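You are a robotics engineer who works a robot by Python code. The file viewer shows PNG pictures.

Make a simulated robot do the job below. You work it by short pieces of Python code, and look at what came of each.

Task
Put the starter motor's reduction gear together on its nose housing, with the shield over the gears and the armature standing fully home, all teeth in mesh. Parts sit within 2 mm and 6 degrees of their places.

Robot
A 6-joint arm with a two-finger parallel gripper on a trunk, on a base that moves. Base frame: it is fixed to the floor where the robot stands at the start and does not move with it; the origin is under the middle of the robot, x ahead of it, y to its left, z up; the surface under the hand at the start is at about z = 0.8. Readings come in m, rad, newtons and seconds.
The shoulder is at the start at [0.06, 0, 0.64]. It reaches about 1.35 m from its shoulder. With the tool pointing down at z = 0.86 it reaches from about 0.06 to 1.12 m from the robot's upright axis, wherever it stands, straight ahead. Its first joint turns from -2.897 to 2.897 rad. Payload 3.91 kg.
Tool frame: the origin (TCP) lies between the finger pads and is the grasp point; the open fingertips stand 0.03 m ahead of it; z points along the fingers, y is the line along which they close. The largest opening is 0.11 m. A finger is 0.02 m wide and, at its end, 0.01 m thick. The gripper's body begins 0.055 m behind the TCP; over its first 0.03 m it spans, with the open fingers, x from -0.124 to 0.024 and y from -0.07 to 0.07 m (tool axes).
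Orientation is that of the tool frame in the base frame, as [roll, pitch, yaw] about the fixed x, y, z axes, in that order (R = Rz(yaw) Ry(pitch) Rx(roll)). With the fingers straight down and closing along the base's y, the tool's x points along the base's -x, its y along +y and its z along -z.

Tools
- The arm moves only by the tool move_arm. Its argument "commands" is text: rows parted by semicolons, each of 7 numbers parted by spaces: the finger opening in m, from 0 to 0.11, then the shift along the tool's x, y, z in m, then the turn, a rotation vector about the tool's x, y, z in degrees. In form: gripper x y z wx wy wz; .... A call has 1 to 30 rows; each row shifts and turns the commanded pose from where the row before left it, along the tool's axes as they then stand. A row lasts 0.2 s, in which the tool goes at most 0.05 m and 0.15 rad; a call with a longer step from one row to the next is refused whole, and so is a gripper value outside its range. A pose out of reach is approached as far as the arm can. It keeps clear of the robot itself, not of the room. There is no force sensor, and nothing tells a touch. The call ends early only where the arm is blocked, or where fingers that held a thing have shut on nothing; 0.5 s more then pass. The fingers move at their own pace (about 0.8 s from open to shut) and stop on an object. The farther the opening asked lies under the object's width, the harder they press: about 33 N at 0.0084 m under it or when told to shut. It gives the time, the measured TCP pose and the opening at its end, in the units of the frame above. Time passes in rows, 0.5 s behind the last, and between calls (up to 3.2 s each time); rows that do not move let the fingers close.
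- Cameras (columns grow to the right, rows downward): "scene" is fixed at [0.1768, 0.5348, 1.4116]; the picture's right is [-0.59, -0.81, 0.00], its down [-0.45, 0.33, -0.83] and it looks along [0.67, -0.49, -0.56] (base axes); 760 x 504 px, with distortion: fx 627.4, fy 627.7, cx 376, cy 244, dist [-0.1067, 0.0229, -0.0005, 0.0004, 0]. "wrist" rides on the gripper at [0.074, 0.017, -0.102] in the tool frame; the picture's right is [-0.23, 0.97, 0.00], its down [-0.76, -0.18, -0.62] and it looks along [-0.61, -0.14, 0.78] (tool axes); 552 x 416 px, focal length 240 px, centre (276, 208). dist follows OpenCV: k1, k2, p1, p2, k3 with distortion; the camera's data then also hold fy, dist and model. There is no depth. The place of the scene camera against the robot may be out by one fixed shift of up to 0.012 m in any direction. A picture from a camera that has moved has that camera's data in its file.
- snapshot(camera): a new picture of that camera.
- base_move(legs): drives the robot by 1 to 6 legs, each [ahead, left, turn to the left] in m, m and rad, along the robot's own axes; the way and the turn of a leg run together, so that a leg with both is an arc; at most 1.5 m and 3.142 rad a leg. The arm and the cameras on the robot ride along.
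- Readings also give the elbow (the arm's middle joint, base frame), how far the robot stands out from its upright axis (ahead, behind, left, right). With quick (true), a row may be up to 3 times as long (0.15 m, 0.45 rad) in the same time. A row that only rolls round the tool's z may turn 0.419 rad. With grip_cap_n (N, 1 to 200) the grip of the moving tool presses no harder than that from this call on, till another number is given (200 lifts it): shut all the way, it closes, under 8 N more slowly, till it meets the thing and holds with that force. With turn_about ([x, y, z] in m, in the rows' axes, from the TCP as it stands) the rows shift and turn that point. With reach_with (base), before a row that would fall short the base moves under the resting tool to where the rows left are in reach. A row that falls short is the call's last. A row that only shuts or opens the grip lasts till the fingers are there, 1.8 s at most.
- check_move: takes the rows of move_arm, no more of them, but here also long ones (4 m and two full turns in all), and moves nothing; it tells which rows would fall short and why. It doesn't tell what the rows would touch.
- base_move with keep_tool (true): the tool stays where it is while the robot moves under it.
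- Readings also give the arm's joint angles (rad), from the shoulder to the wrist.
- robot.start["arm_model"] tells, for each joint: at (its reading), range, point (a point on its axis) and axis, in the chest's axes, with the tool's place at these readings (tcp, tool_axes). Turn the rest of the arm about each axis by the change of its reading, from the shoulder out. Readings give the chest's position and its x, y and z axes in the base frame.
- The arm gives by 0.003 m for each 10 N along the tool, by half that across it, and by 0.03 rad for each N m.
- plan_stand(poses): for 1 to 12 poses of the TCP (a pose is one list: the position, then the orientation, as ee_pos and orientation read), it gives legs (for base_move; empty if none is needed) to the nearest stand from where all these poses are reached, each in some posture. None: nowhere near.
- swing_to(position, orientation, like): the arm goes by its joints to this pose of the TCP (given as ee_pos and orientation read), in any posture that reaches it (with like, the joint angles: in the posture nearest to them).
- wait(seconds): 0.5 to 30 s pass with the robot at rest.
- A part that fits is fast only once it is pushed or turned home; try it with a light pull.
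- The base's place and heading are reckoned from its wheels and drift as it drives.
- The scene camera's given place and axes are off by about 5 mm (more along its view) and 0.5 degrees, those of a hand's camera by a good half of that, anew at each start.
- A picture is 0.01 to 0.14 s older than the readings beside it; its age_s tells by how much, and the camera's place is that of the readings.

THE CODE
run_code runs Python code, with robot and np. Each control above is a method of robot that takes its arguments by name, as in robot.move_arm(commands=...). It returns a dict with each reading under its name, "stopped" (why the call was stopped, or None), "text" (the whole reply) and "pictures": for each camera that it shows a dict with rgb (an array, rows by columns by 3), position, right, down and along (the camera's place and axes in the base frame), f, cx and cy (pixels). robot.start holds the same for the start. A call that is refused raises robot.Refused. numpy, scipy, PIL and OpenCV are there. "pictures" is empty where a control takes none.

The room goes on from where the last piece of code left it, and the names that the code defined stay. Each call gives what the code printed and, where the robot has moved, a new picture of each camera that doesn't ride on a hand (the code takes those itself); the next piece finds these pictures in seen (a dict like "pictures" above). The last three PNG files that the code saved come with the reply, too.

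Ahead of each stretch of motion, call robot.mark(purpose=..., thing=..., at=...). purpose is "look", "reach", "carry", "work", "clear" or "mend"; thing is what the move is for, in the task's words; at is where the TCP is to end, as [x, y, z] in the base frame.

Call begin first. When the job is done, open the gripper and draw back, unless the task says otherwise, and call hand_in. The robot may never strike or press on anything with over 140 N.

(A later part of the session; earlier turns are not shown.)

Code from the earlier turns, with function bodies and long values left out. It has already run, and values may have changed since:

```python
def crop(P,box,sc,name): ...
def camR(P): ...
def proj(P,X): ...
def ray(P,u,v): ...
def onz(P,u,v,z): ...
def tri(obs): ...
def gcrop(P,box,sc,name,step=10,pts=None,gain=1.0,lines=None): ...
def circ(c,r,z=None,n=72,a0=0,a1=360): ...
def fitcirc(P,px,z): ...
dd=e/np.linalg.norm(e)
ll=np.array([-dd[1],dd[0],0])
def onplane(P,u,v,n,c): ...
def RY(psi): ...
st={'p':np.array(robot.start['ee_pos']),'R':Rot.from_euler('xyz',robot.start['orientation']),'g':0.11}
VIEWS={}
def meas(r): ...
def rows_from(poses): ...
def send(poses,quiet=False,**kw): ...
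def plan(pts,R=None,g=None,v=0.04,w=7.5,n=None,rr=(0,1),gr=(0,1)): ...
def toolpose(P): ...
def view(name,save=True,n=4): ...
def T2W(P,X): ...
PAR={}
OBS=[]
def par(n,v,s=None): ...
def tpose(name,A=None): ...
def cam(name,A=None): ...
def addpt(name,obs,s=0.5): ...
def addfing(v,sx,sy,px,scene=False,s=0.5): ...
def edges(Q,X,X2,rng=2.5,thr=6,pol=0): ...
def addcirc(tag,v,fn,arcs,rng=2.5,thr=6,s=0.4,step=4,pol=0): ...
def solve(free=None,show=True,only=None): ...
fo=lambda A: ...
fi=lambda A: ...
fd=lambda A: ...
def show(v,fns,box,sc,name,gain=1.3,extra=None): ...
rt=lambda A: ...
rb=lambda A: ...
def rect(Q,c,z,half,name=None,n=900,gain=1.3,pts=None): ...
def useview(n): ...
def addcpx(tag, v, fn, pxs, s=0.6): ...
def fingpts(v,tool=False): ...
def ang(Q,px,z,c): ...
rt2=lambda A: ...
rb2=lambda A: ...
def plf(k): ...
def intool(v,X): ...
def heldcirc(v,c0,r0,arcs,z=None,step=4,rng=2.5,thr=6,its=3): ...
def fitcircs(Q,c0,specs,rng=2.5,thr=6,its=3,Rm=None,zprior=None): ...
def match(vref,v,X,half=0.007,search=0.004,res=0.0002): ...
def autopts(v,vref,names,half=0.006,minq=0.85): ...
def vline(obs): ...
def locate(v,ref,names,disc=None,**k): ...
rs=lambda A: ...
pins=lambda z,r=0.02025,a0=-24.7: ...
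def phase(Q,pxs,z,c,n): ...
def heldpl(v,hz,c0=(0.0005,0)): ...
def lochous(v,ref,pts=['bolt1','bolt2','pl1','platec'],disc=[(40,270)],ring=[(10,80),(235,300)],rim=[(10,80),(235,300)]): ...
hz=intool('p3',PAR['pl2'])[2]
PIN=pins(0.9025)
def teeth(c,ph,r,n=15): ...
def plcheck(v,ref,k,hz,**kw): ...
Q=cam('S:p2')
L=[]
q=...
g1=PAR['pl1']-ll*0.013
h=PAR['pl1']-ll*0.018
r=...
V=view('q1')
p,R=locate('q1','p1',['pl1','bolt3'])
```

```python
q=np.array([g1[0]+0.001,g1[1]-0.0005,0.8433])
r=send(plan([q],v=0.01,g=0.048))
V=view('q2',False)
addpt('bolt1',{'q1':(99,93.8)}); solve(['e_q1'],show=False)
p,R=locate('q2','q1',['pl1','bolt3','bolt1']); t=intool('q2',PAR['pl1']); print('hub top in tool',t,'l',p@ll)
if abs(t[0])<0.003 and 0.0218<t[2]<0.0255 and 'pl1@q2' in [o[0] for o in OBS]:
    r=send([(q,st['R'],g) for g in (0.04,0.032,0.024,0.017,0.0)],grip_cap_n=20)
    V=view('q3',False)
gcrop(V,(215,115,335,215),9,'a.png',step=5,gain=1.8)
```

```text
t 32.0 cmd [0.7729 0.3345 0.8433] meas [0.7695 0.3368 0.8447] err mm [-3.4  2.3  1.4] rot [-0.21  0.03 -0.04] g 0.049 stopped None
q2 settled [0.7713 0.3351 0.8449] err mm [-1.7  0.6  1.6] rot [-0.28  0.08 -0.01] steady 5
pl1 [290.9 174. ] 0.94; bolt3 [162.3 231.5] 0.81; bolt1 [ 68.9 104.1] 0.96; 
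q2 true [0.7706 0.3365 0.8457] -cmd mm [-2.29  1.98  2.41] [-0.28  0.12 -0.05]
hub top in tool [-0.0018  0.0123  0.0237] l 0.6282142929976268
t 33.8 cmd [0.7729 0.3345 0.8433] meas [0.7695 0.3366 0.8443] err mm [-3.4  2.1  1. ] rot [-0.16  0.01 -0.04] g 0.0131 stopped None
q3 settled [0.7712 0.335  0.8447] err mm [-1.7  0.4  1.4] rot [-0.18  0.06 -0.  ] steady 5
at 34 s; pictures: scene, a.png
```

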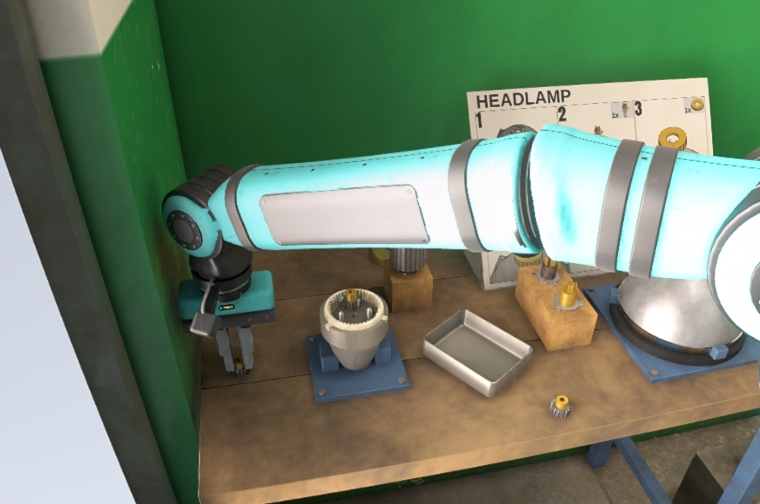

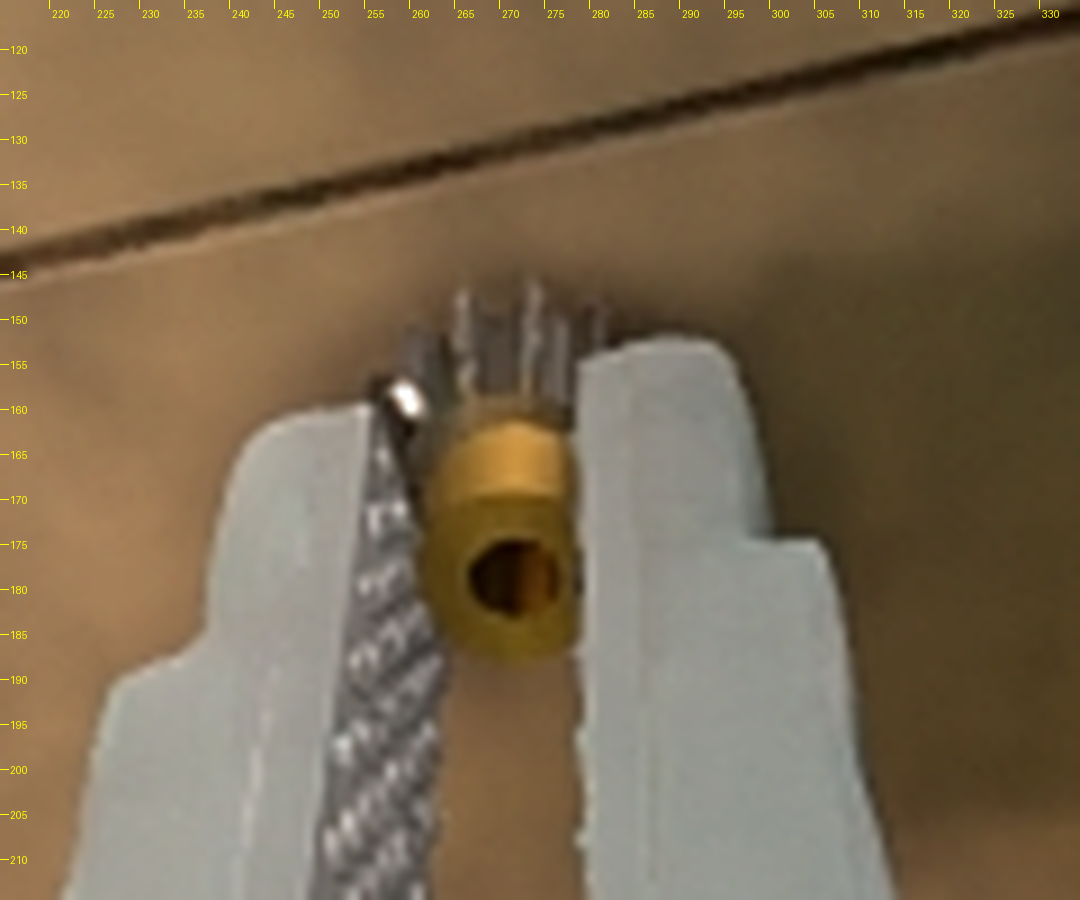

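```python
hz=0.0237-0.0002
useview('q3'); PAR['e_q3']=PAR['e_q2'].copy(); p,R=tpose('q3')
hc=heldpl('q3',hz,(-0.002,0)); gt=p+R.apply(hc+[0,0,0.009]); bot=p+R.apply(hc+[0,0,0.022])
a=phase(cam('q3'),[(266.3,157),(273,156.5),(259.6,158.7)],gt[2]-0.0005,gt,15); b=phase(cam('q3'),[(265.8,147),(273.9,146.3),(281,148.7)],bot[2]+0.001,bot,15); print(a,b)
ph=(a[0]+b[0])/2; psi=-24.75+(24.3-ph); print('psi',psi)
assert -22<psi<-10
Rn=RY(psi); t=PIN[2]-Rn.apply([hc[0],hc[1],0])+[0.0012,-0.0002,0]
robot.mark(purpose='carry',thing='second planet gear',at=[t[0],t[1],0.93])
u=st['p']-ll*0.004
r=send(plan([(u[0],u[1],0.985),(t[0],t[1],0.995),(t[0],t[1],0.949)],Rn,v=0.03,rr=(0.5,0.95)))
V=view('q4')
def plcheck(v,ref,k,hz,c0=(0,0),**kw):
    p,R=lochous(v,ref,**kw); hc=heldpl(v,hz,c0); bot=p+R.apply(hc+[0,0,0.022]); print('bottom',bot,'to pin mm',np.round((PIN[k]-bot)*1000,2),'above floor',round((bot[2]-PAR['Hdisc'][0])*1000,2)); return PIN[k]-bot
kwC=dict(pts=['bolt1','bolt2'],disc=[(150,200),(235,290)],ring=[(235,330)],rim=[(235,290)])
off=plcheck('q4','p4',2,hz,hc[:2],**kwC)
show('q4',[rs,fo,fd],(170,90,330,240),7,'a.png',gain=1.1)
```

```text
q3 bore in tool [-2.32  0.01 23.5 ] 0.14 0.96
(16.75, 0.94) (16.71, 0.99)
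psi -17.18
t 36.7 cmd [0.6931 0.2232 0.949 ] meas [0.6921 0.2225 0.9499] err mm [-1.  -0.7  0.9] rot [ 0.16  0.01 -0.27] g 0.0129 stopped None
q4 settled [0.6922 0.2218 0.9505] err mm [-0.9 -1.4  1.5] rot [-0.02  0.07 -0.09] steady 5
bolt1 [306.6  63.8] 0.89; bolt2 [194.7  77.2] 0.93; 
e_q4 [ 1.21  0.1   0.31  1.07  0.6  -0.26] +- [0.29 0.35 0.39 2.49 2.34 2.33]
bad: []
q4 true [0.6934 0.2219 0.9508] -cmd mm [ 0.32 -1.33  1.84] [ 0.04  0.1  -0.11]
q4 bore in tool [-2.31 -0.02 23.5 ] 0.11 0.88
bottom [0.6956 0.2212 0.9053] to pin mm [-1.43  1.53 -2.84] above floor 20.71
at 37 s; pictures: scene, w.png, a.png
```

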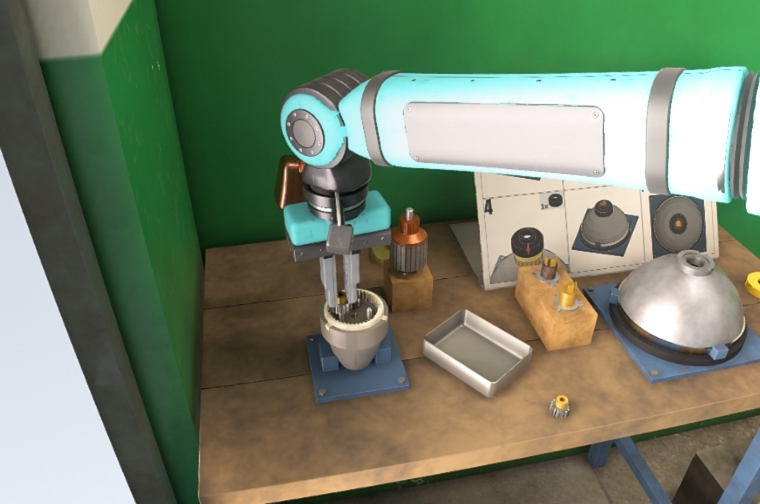

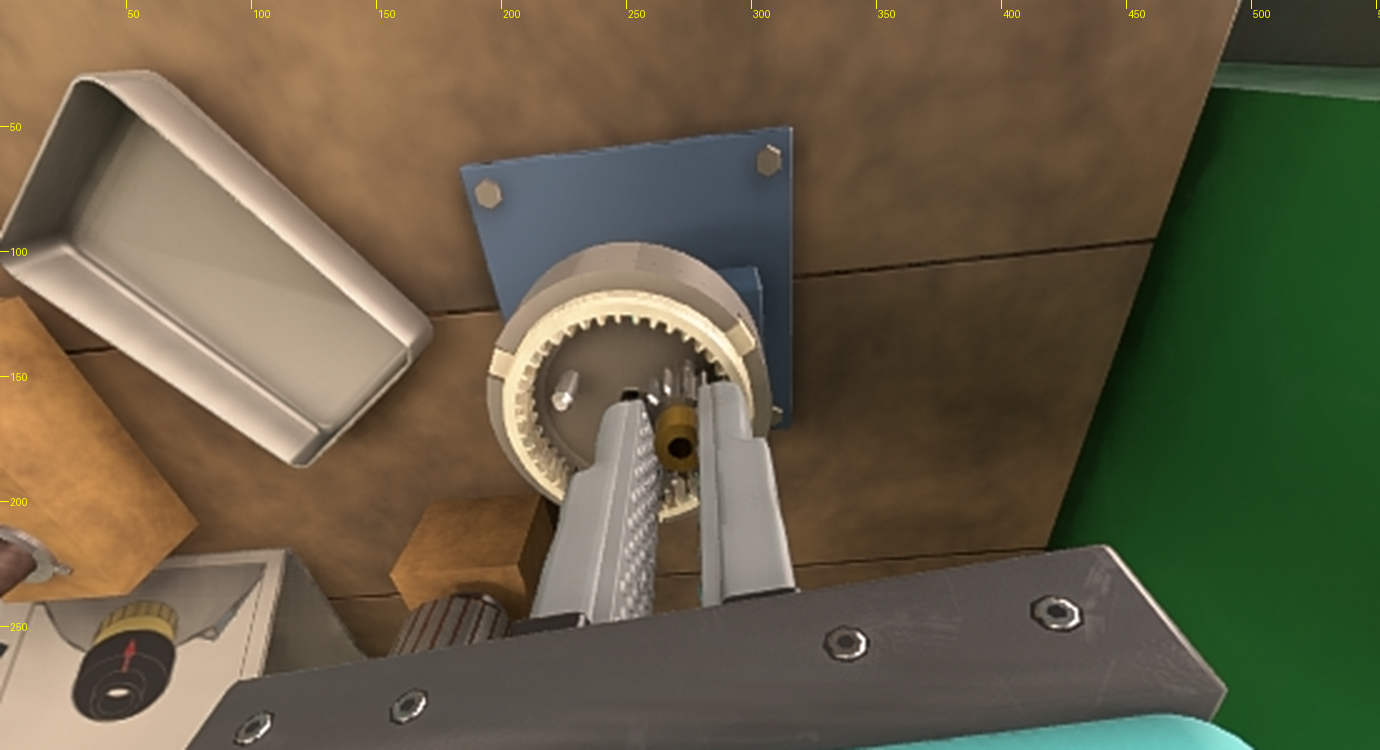

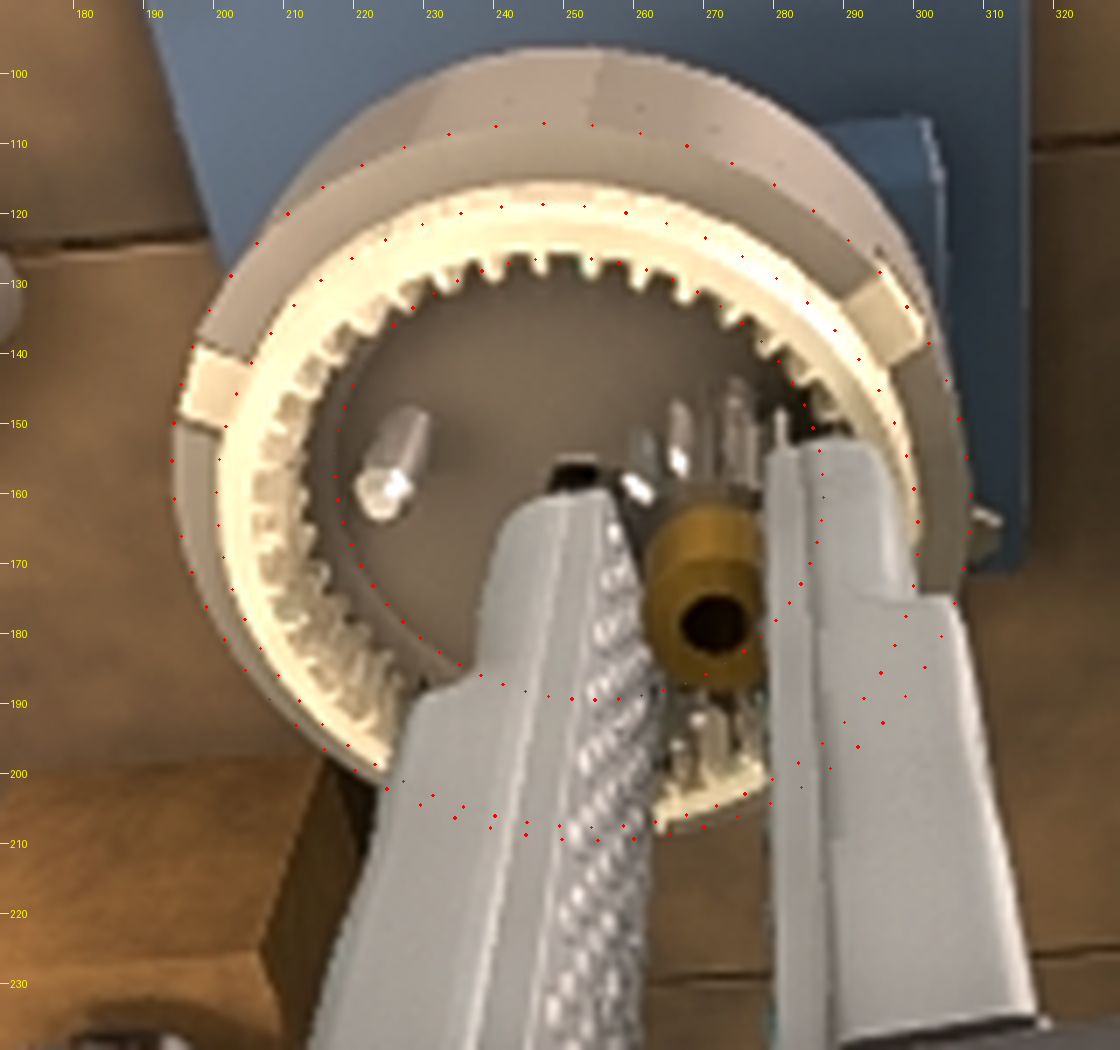

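```python
def lochous(v,ref,pts=['bolt1','bolt2'],disc=None,ring=None,rim=None,inner=[(112,200)]):
    useview(v); OBS[:]=[o for o in OBS if not o[0].endswith('@'+v)]; autopts(v,ref,pts,minq=0.8); solve(['e_'+v],show=False)
    for it in range(3):
        if disc: addcirc('Hd',v,fd,disc,thr=1.,step=6,rng=1.5)
        if ring: addcirc('Rs',v,rs,ring,rng=1.5)
        if rim: addcirc('Ho',v,fo,rim,rng=1.5,thr=3)
        if inner: addcirc('Hi',v,lambda A:(*A['H'],A['Hrim'][0],A['Hrim'][2]-0.0002),inner,rng=1.5,pol=1)
        solve(['e_'+v],show=(it==2))
    p,R=tpose(v); print(v,'true',p,'-cmd mm',np.round((p-VIEWS[v]['cp'])*1000,2),np.round((R*VIEWS[v]['cR'].inv()).as_rotvec(degrees=True),2)); return p,R
for v in ['r9','p4','p6']:
    X=circ((*PAR['H'],PAR['Hrim'][0]),PAR['Hrim'][2],n=20,a0=115,a1=195); X2=circ((*PAR['H'],PAR['Hrim'][0]),PAR['Hrim'][2],n=20,a0=115.5,a1=195.5)
    e,_,_=edges(cam(v),X,X2,1.5,6,1); print(v,np.mean([ang(cam(v),px,PAR['Hrim'][0],PAR['H'])[1] for px in e]))
kwC=dict(pts=['bolt1','bolt2'],disc=[(215,285)],ring=[(235,290),(-8,6)],rim=[(228,290),(58,84)])
off=plcheck('q4','p4',2,hz,hc[:2],**kwC)
assert np.abs(off[:2]).max()<0.003
r=send(plan([st['p']+[off[0]*0.9,off[1]*0.9,-0.001],st['p']+[off[0]*0.9,off[1]*0.9,-0.0028]],n=3))
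V=view('q5',False); off=plcheck('q5','q4',2,hz,hc[:2],**kwC)
gcrop(V['scene'],(310,260,395,340),11,'b.png')
```

```text
r9 37.602999999999994
p4 37.74400000000001
p6 37.799499999999995
bolt1 [306.6  63.8] 0.89; bolt2 [194.7  77.2] 0.93; 
e_q4 [ 1.69 -0.35 -0.12  3.2   3.65 -0.52] +- [0.18 0.2  0.24 2.28 2.18 2.38]
bad: []
q4 true [0.6939 0.2214 0.9504] -cmd mm [ 0.8  -1.78  1.41] [ 0.17  0.28 -0.12]
q4 bore in tool [-2.31 -0.02 23.5 ] 0.11 0.88
bottom [0.6959 0.2208 0.9049] to pin mm [-1.77  1.88 -2.39] above floor 20.27
t 37.8 cmd [0.6915 0.2249 0.9462] meas [0.6892 0.2245 0.9477] err mm [-2.3 -0.4  1.5] rot [ 0.16  0.01 -0.27] g 0.0129 stopped None
q5 settled [0.69   0.2248 0.947 ] err mm [-1.6 -0.1  0.8] rot [-0.03  0.11 -0.06] steady 5
bolt1 [305.8  69.3] 0.96; bolt2 [193.8  82.4] 0.97; 
e_q5 [ 0.97 -0.6   0.67  2.07  2.26 -0.58] +- [0.17 0.19 0.25 2.16 2.04 2.35]
bad: [('Hd@q5', 1.5)]
q5 true [0.6909 0.2242 0.9476] -cmd mm [-0.59 -0.7   1.45] [ 0.09  0.24 -0.09]
q5 bore in tool [-2.32 -0.09 23.5 ] 0.1 0.88
bottom [0.6929 0.2235 0.9021] to pin mm [ 1.2  -0.76  0.36] above floor 17.51
at 38 s; pictures: scene, b.png
```

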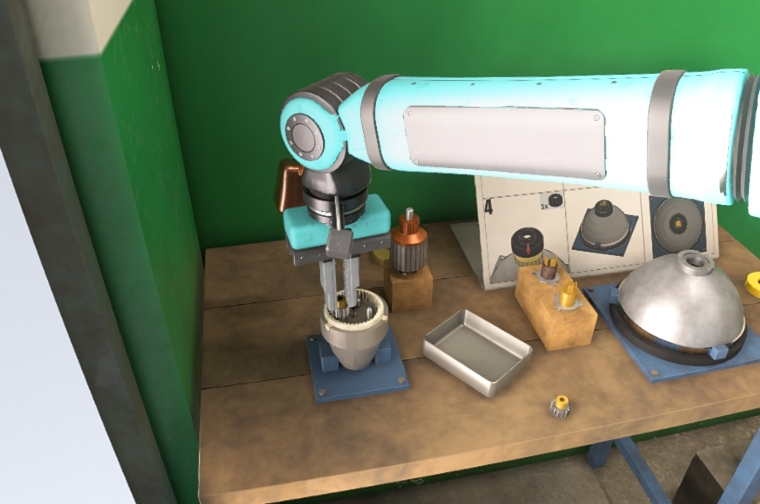

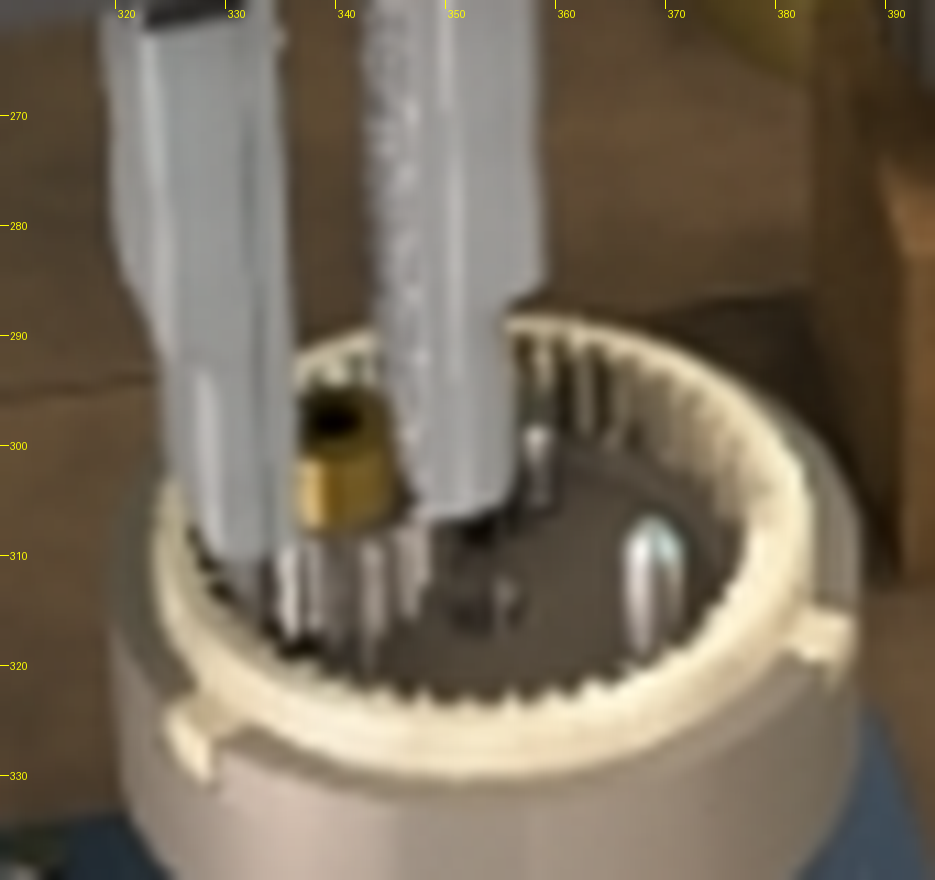

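```python
def lochous(v,ref,pts=['bolt1','bolt2'],disc=None,ring=None,rim=None,inner=[(112,200)]):
    useview(v); OBS[:]=[o for o in OBS if not o[0].endswith('@'+v)]; autopts(v,ref,pts,minq=0.8); solve(['e_'+v],show=False)
    for it in range(3):
        if disc and it>0: addcirc('Hd',v,fd,disc,thr=1.,step=6,rng=1.0)
        if ring: addcirc('Rs',v,rs,ring,rng=1.5)
        if rim: addcirc('Ho',v,fo,rim,rng=1.5,thr=3)
        if inner: addcirc('Hi',v,lambda A:(*A['H'],A['Hrim'][0],A['Hrim'][2]+0.0003),inner,rng=2,pol=1)
        solve(['e_'+v],show=(it==2))
    p,R=tpose(v); print(v,'true',p,'-cmd mm',np.round((p-VIEWS[v]['cp'])*1000,2),np.round((R*VIEWS[v]['cR'].inv()).as_rotvec(degrees=True),2)); return p,R
plcheck('q4','p4',2,hz,hc[:2],**kwC); off=plcheck('q5','q4',2,hz,hc[:2],**kwC)
r=send(plan([st['p']+[off[0]*0.65,off[1]*0.65,-0.001]],n=2))
V=view('q6',False); off=plcheck('q6','q5',2,hz,hc[:2],**kwC)
```

```text
bolt1 [306.6  63.8] 0.89; bolt2 [194.7  77.2] 0.93; 
e_q4 [ 1.04  0.08  0.14  0.85 -0.41 -0.43] +- [0.16 0.18 0.24 2.04 1.9  2.3 ]
bad: [('Hd@q5', 1.5)]
q4 true [0.6933 0.2218 0.9507] -cmd mm [ 0.15 -1.35  1.67] [ 0.03  0.04 -0.12]
q4 bore in tool [-2.31 -0.02 23.5 ] 0.11 0.88
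bottom [0.6954 0.2212 0.9052] to pin mm [-1.3   1.56 -2.67] above floor 20.54
bolt1 [305.9  69.5] 0.96; bolt2 [193.8  82.4] 0.97; 
e_q5 [ 0.38 -0.29  0.71  0.57 -0.99  0.28] +- [0.16 0.18 0.24 2.03 1.92 2.3 ]
bad: []
q5 true [0.6903 0.2245 0.9477] -cmd mm [-1.18 -0.39  1.5 ] [-0.    0.06 -0.04]
q5 bore in tool [-2.32 -0.09 23.5 ] 0.1 0.88
bottom [0.6925 0.2237 0.9022] to pin mm [ 1.64 -1.    0.31] above floor 17.57
t 38.7 cmd [0.6926 0.2242 0.9452] meas [0.6908 0.2245 0.9456] err mm [-1.8  0.3  0.4] rot [ 0.16  0.01 -0.27] g 0.0129 stopped None
q6 settled [0.6922 0.2242 0.9457] err mm [-0.4 -0.1  0.5] rot [ 0.07  0.02 -0.22] steady 5
bolt1 [305.6  67.9] 0.96; bolt2 [193.   81.1] 0.98; 
e_q6 [-0.57 -0.12  0.95 -0.64  0.64  1.15] +- [0.16 0.18 0.24 2.03 1.9  2.36]
bad: []
q6 true [0.6917 0.2241 0.9467] -cmd mm [-0.94 -0.17  1.47] [ 0.03  0.06 -0.15]
q6 bore in tool [-2.32 -0.09 23.5 ] 0.08 0.88
bottom [0.6938 0.2233 0.9012] to pin mm [ 0.33 -0.59  1.33] above floor 16.55
at 39 s; pictures: scene
```

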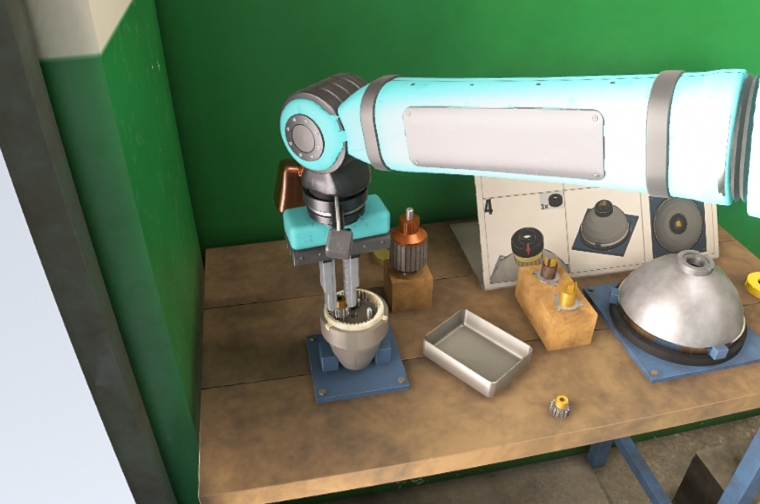

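```python
q=st['p']+[0.0002,-0.0004,0]
r=send([(q+[0,0,-z],st['R'],0.) for z in (0.001,0.003,0.0055,0.008)])
if r['ee_pos'][2]-st['p'][2]<0.0032:
    r=send([(q+[0,0,-z],st['R'],0.) for z in (0.011,0.014,0.0163,0.0175)])
V=view('q7',False); off=plcheck('q7','q6',2,hz,hc[:2],**kwC)
gcrop(V,(180,100,330,230),7,'a.png',step=5,gain=1.2); gcrop(V['scene'],(310,260,395,340),11,'b.png')
print('pl3',onz(cam('S'),561.7,399,PAR['pl1'][2]))
```

```text
t 39.8 cmd [0.6928 0.2238 0.9372] meas [0.6908 0.2244 0.9386] err mm [-2.   0.6  1.4] rot [ 0.05  0.04 -0.27] g 0.0129 stopped None
t 41.0 cmd [0.6928 0.2238 0.9277] meas [0.6915 0.2247 0.9304] err mm [-1.3  0.9  2.7] rot [ 0.05  0.04 -0.27] g 0.0129 stopped None
q7 settled [0.6914 0.2246 0.9302] err mm [-1.4  0.7  2.5] rot [-0.08  0.08 -0.  ] steady 5
bolt1 [308.3  70.9] 0.95; bolt2 [188.1  84.8] 0.97; 
e_q7 [ 0.39 -0.74  0.27  0.45 -0.21 -0.15] +- [0.13 0.15 0.21 1.98 1.82 2.26]
bad: []
q7 true [0.6917 0.2238 0.9305] -cmd mm [-1.05 -0.02  2.81] [-0.05  0.07 -0.01]
q7 bore in tool [-2.31 -0.02 23.5 ] 0.08 0.88
bottom [0.6939 0.2231 0.885 ] to pin mm [ 0.24 -0.35 17.49] above floor 0.39
pl3 [0.4753 0.0474 0.8219]
at 41 s; pictures: scene, a.png, b.png
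```

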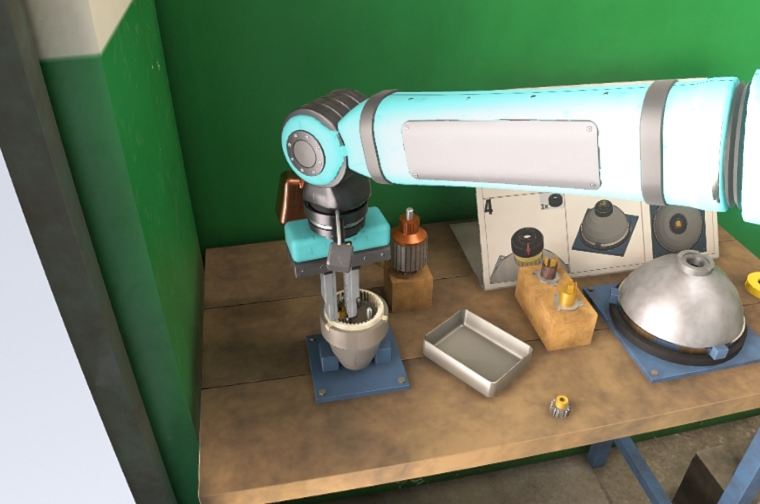

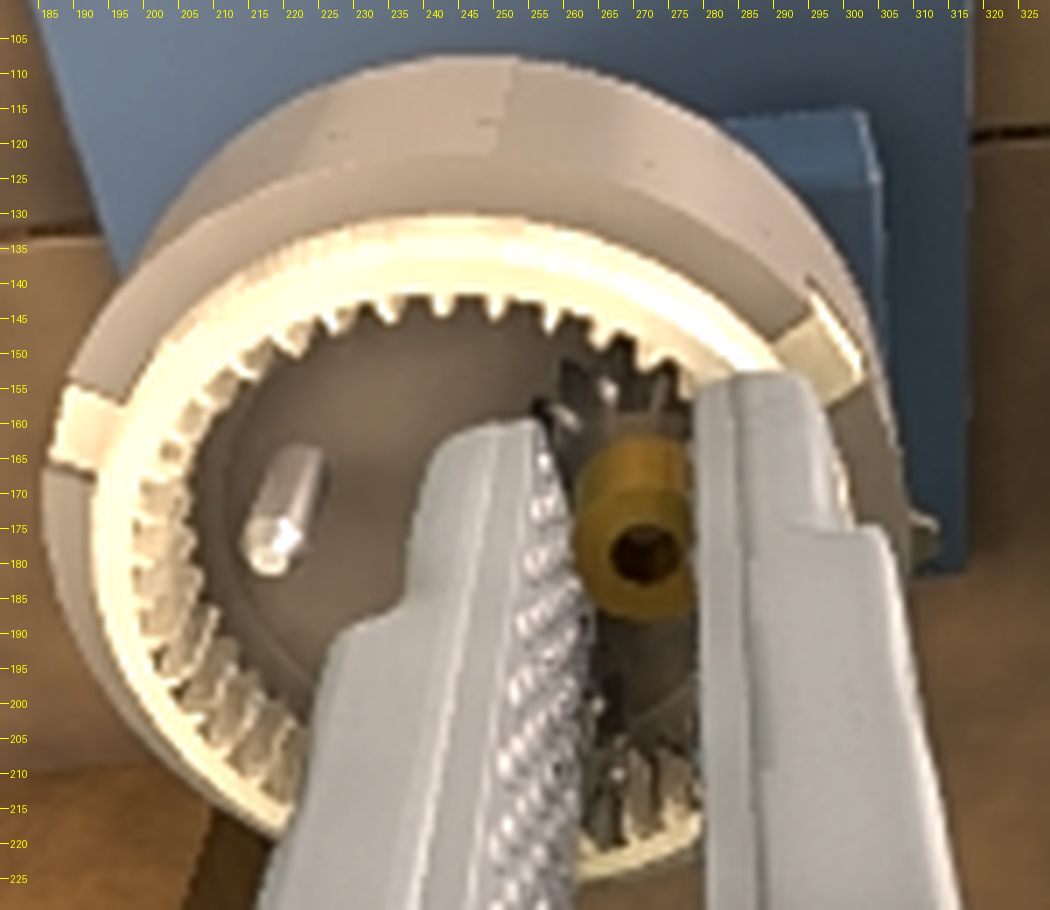

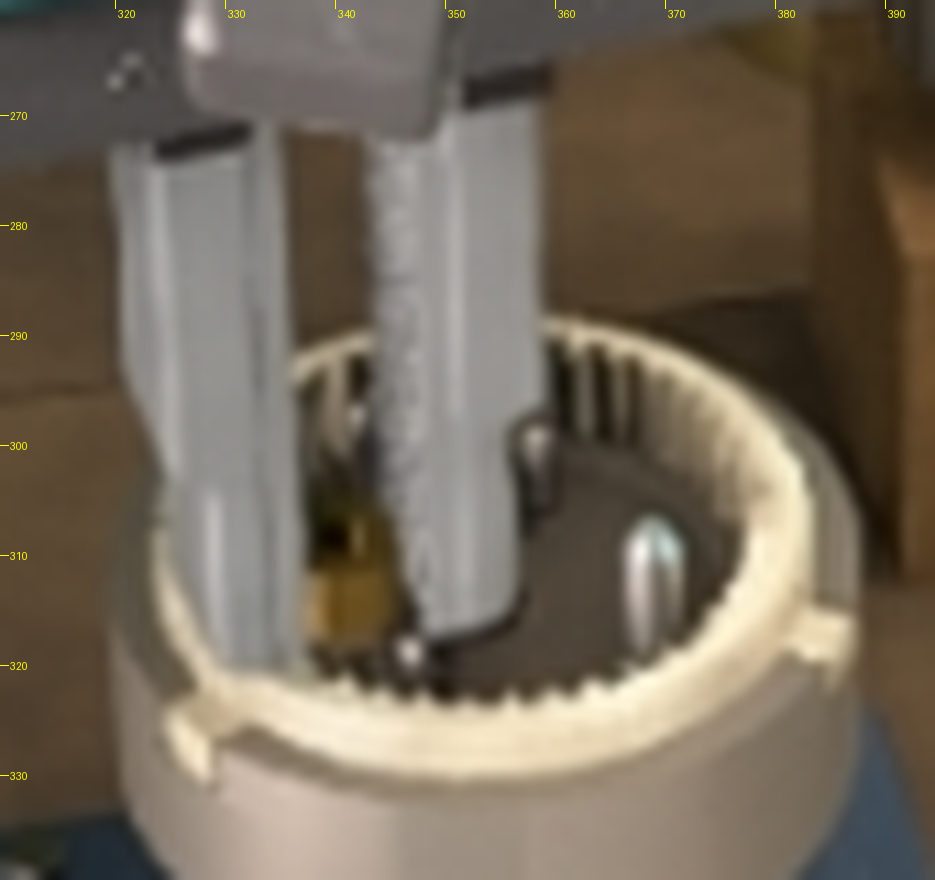

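```python
par('pl3',onz(cam('S'),561.7,399,PAR['pl1'][2])); g3=PAR['pl3'].copy(); BIAS=np.array([0.001,0.0001,-0.0016])
robot.mark(purpose='clear',thing='second planet gear',at=[0.6928,0.2238,0.93])
r=send([(st['p']+[0,0,0.001],st['R'],0.025),(st['p']+[0,0,0.001],st['R'],0.025)])
robot.mark(purpose='reach',thing='third planet gear',at=[g3[0],g3[1],0.8445])
r=send(plan([(*st['p'][:2],0.985),(g3[0]+0.01,g3[1]+0.01,0.96),(g3[0]+0.001,g3[1],0.863)],RY(-8),g=0.032,gr=(0.25,0.8),rr=(0.1,0.9),v=0.038))
V=view('s1')
gcrop(V,(235,120,310,200),12,'a.png',step=5,gain=1.2); gcrop(V['scene'],(310,260,395,340),11,'b.png')
```

```text
t 41.5 cmd [0.6928 0.2238 0.9287] meas [0.6919 0.2247 0.9309] err mm [-0.9  0.9  2.2] rot [ 0.05  0.04 -0.27] g 0.0246 stopped None
t 45.3 cmd [0.4763 0.0474 0.863 ] meas [0.474  0.0489 0.8643] err mm [-2.3  1.5  1.3] rot [-0.07 -0.22 -0.17] g 0.0318 stopped None
s1 settled [0.4758 0.049  0.8641] err mm [-0.5  1.5  1.1] rot [-0.12 -0.15 -0.  ] steady 5
at 45 s; pictures: scene, w.png, a.png, b.png
```

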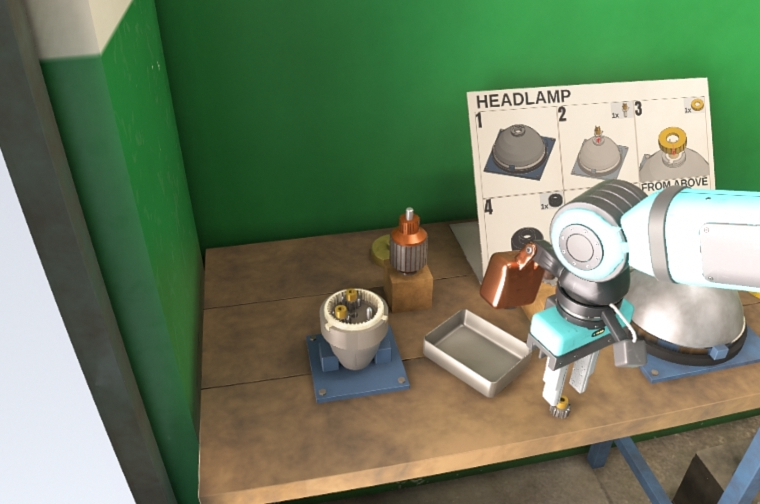

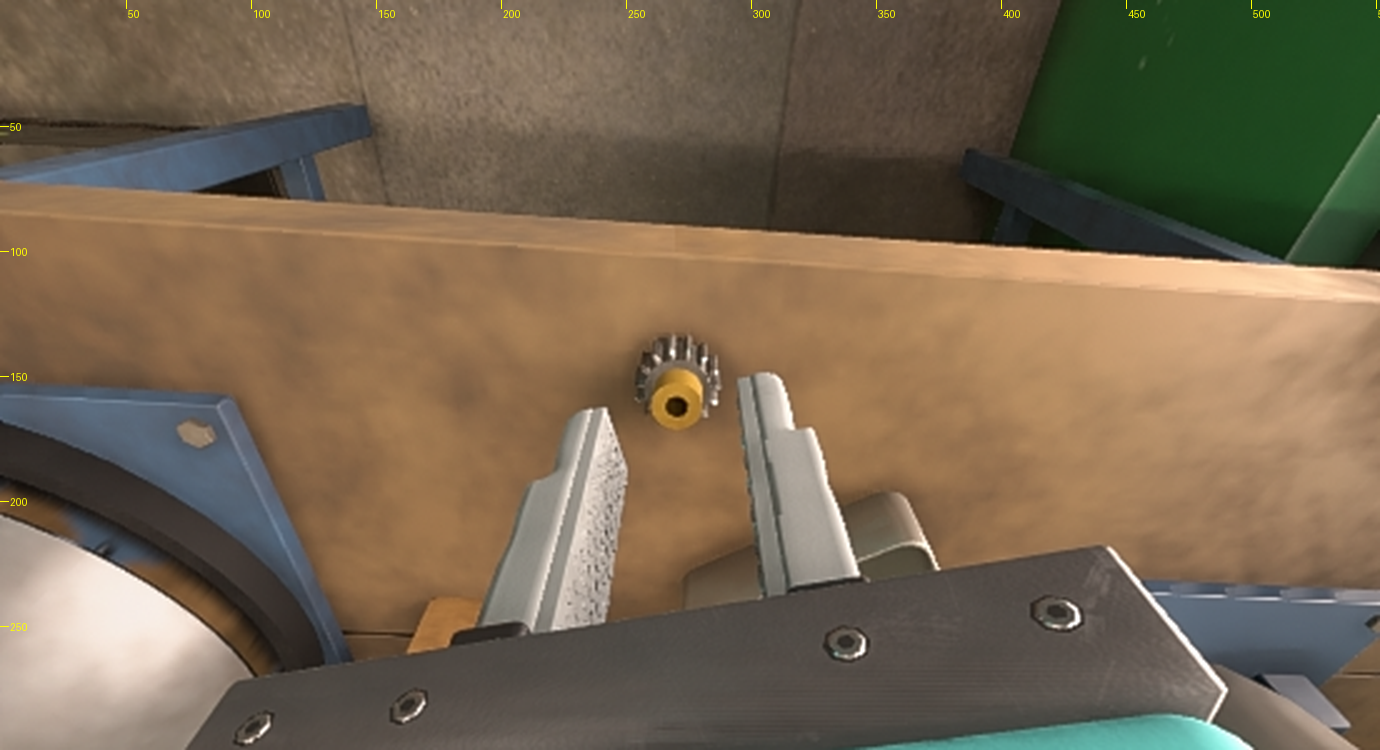

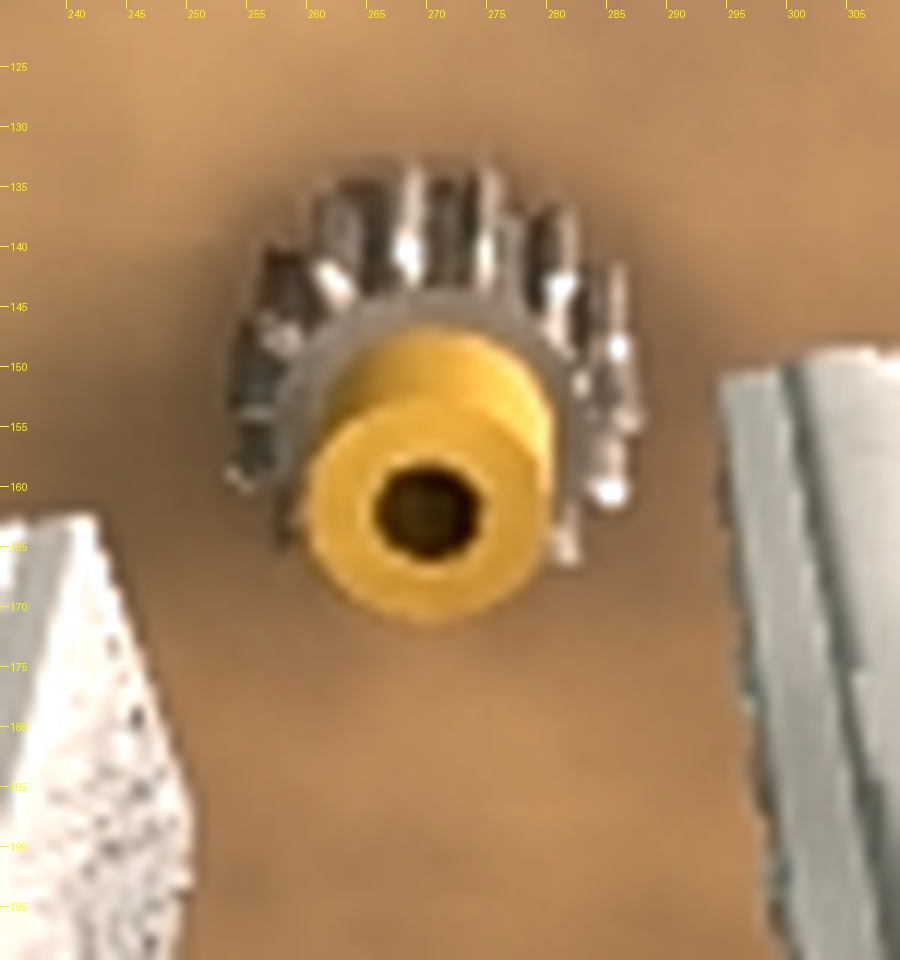

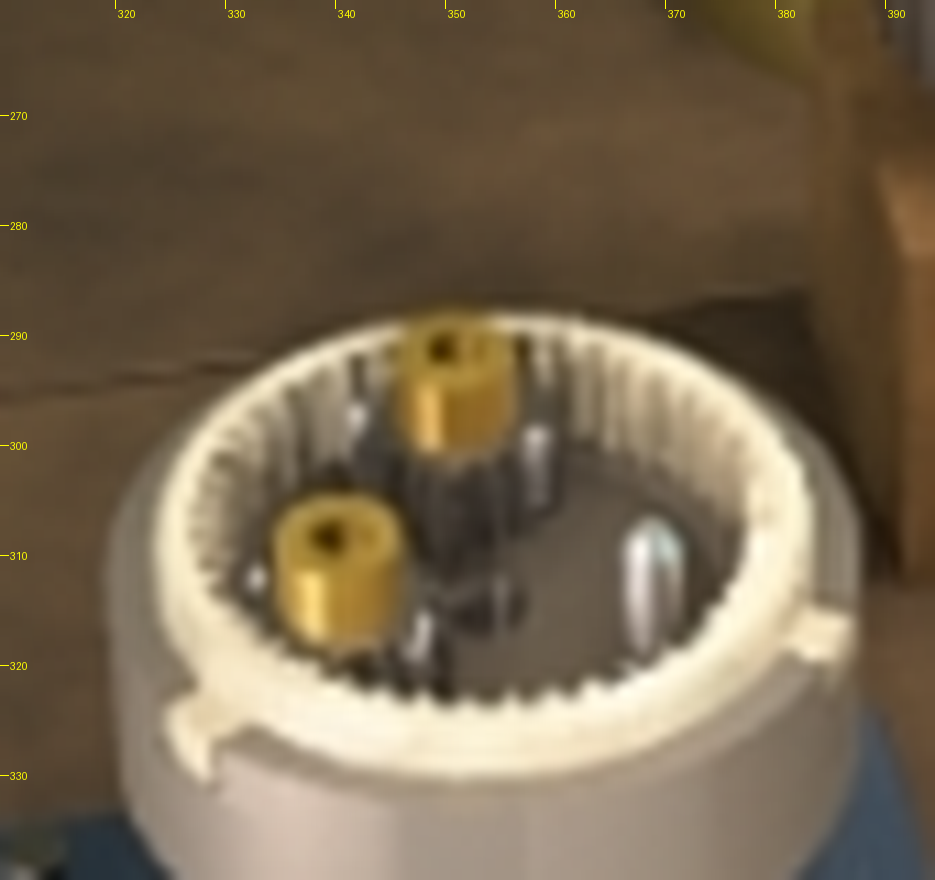

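```python
useview('s1'); Q=cam('s1'); c3=onz(Q,270.1,162.2,0.8217); print(c3)
cc,e,f,X=fitcircs(Q,c3,[(PAR['PL'][1],0,[(0,360)],15),(PAR['PL'][0],0,[(-90,60)],10)],rng=1.5); print('free fit',cc,e)
a=phase(Q,[(268.6,142),(275,142.3),(281,144.5),(262.4,143.3),(258.3,147.7),(256,153.8)],c3[2]-0.0095,c3,15); b=phase(Q,[(269,134),(275.4,134.2),(281.8,137),(286,142)],c3[2]-0.021,c3,15); print(a,b)
p,R=tpose('s1'); d=c3-(p+R.apply([0,0,0.0235])); print(d)
q=st['p']+d*[0.7,0.7,1]
r=send(plan([q],v=0.01,g=0.026))
V=view('s2',False); useview('s2'); hz=V['p'][2]-0.8217+0.0003
cc,e,f,X=fitcircs(cam('T:s2'),[0,0,hz],[(PAR['PL'][1],0,[(0,360)],15),(PAR['PL'][0],0,[(110,250)],10)],rng=3,zprior=(hz,0.00002)); print(cc,e,f)
if e<0.3 and f>0.8 and np.abs(cc[:2]).max()<0.003 and 0.022<hz<0.0255:
    r=send([(q,st['R'],0.02),(q,st['R'],0.0)],grip_cap_n=20); V=view('s3',False)
gcrop(V,(225,115,320,215),10,'a.png',step=5,gain=1.2)
```

```text
[0.4764 0.0478 0.8217]
free fit [0.4776 0.0474 0.8193] 0.21
(21.37, 0.94) (21.16, 0.98)
[ 0.0004 -0.0011 -0.0189]
t 46.3 cmd [0.4767 0.0467 0.8441] meas [0.4749 0.0481 0.8448] err mm [-1.8  1.4  0.7] rot [-0.05 -0.11 -0.17] g 0.0258 stopped None
s2 settled [0.4755 0.0466 0.8446] err mm [-1.1 -0.1  0.5] rot [-0.12 -0.02 -0.02] steady 5
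[-0.0003  0.0004  0.0232] 0.41 1.0
at 46 s; pictures: scene, a.png
```

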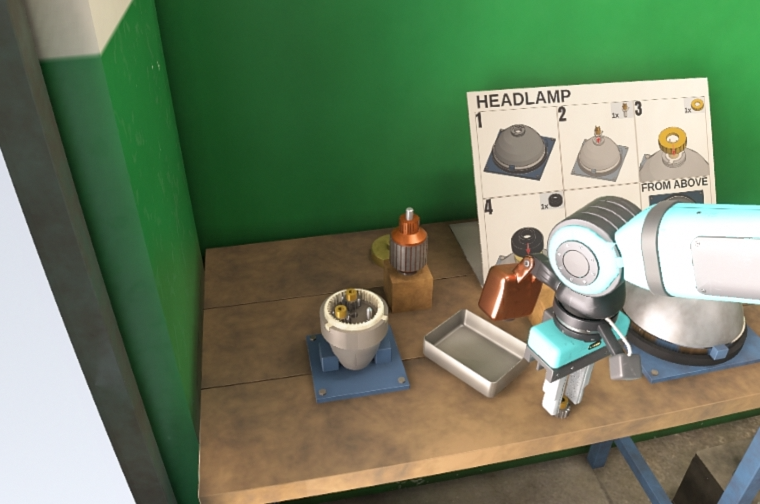

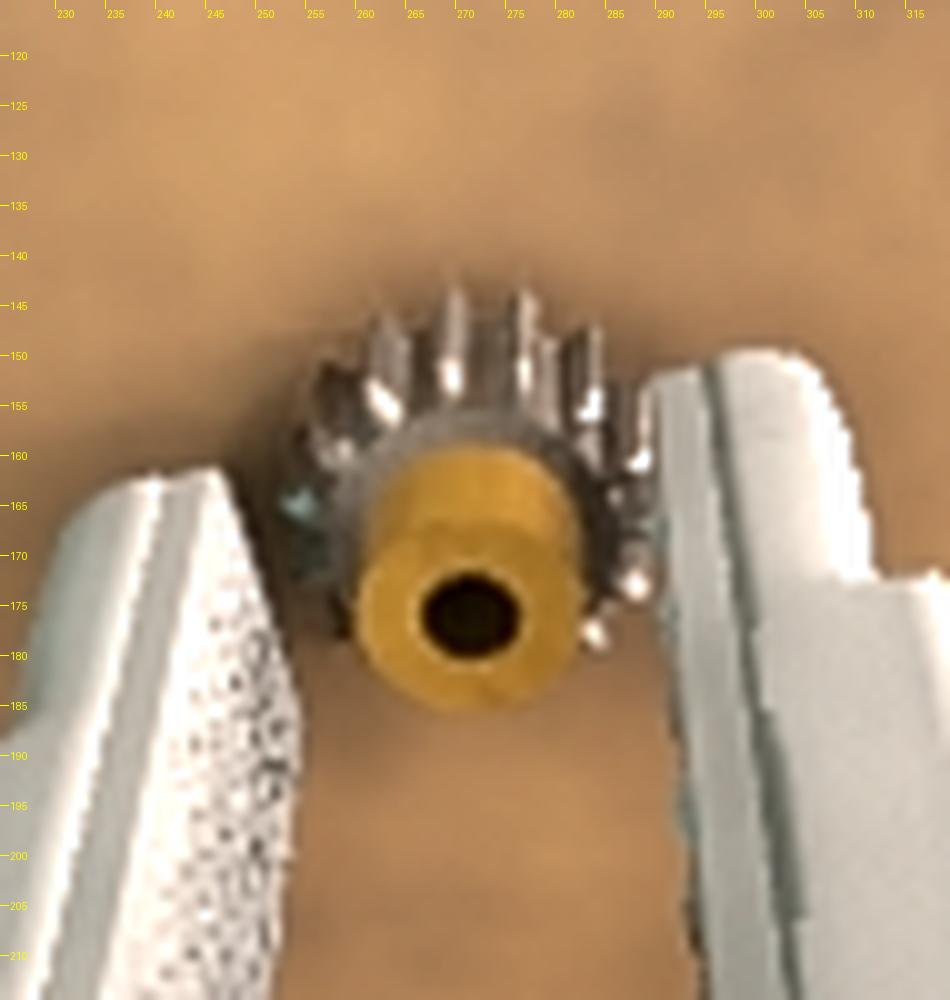

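```python
r=send([(q,st['R'],0.02),(q,st['R'],0.0)],grip_cap_n=20); V=view('s3',False)
assert 0.010<r['gripper_width']<0.016
hz=0.0235; hc=heldpl('s3',hz)
Rn=RY(-5); t=PIN[1]-Rn.apply([hc[0],hc[1],0])+BIAS
robot.mark(purpose='carry',thing='third planet gear',at=[t[0],t[1],0.93])
ps=plan([(*st['p'][:2],0.97),(t[0]-0.005,t[1]-0.004,1.0),(t[0],t[1],0.951)],Rn,v=0.036,rr=(0.1,0.9))
r=send(ps+[(np.array([t[0],t[1],z]),Rn,0.) for z in (0.9487,0.9475)])
V=view('s4')
kwB=dict(pts=['bolt1','bolt2'],disc=None,ring=[(0,75)],rim=[(10,84),(228,245)])
off=plcheck('s4','q4',1,hz,hc[:2],**kwB)
show('s4',[rs,fo,fd],(215,90,375,240),7,'a.png',gain=1.1)
```

```text
t 47.8 cmd [0.4767 0.0467 0.8441] meas [0.4746 0.048  0.8449] err mm [-2.1  1.3  0.8] rot [-0.2   0.09 -0.11] g 0.0128 stopped None
s3 settled [0.4762 0.0463 0.845 ] err mm [-0.5 -0.3  0.9] rot [-0.11  0.07 -0.1 ] steady 5
s3 bore in tool [-1.14 -0.05 23.5 ] 0.09 1.0
t 51.6 cmd [0.6794 0.1911 0.9475] meas [0.6785 0.1939 0.9475] err mm [-0.9  2.8  0. ] rot [-0.01  0.12 -0.08] g 0.0128 stopped None
s4 settled [0.6793 0.1917 0.9464] err mm [-0.1  0.6 -1.1] rot [-0.13  0.08  0.03] steady 5
bolt1 [352.1  79.2] 0.96; bolt2 [239.6  64.6] 0.96; 
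e_s4 [-0.35 -0.08  1.81  0.54 -1.06  0.69] +- [0.18 0.17 0.27 2.03 1.92 2.32]
bad: []
s4 true [0.6789 0.1916 0.9483] -cmd mm [-0.42  0.55  0.76] [-0.1   0.02  0.07]
s4 bore in tool [-1.12 -0.11 23.5 ] 0.15 1.0
bottom [0.68   0.1914 0.9028] to pin mm [-0.54 -0.51 -0.26] above floor 18.13
at 52 s; pictures: scene, w.png, a.png
```

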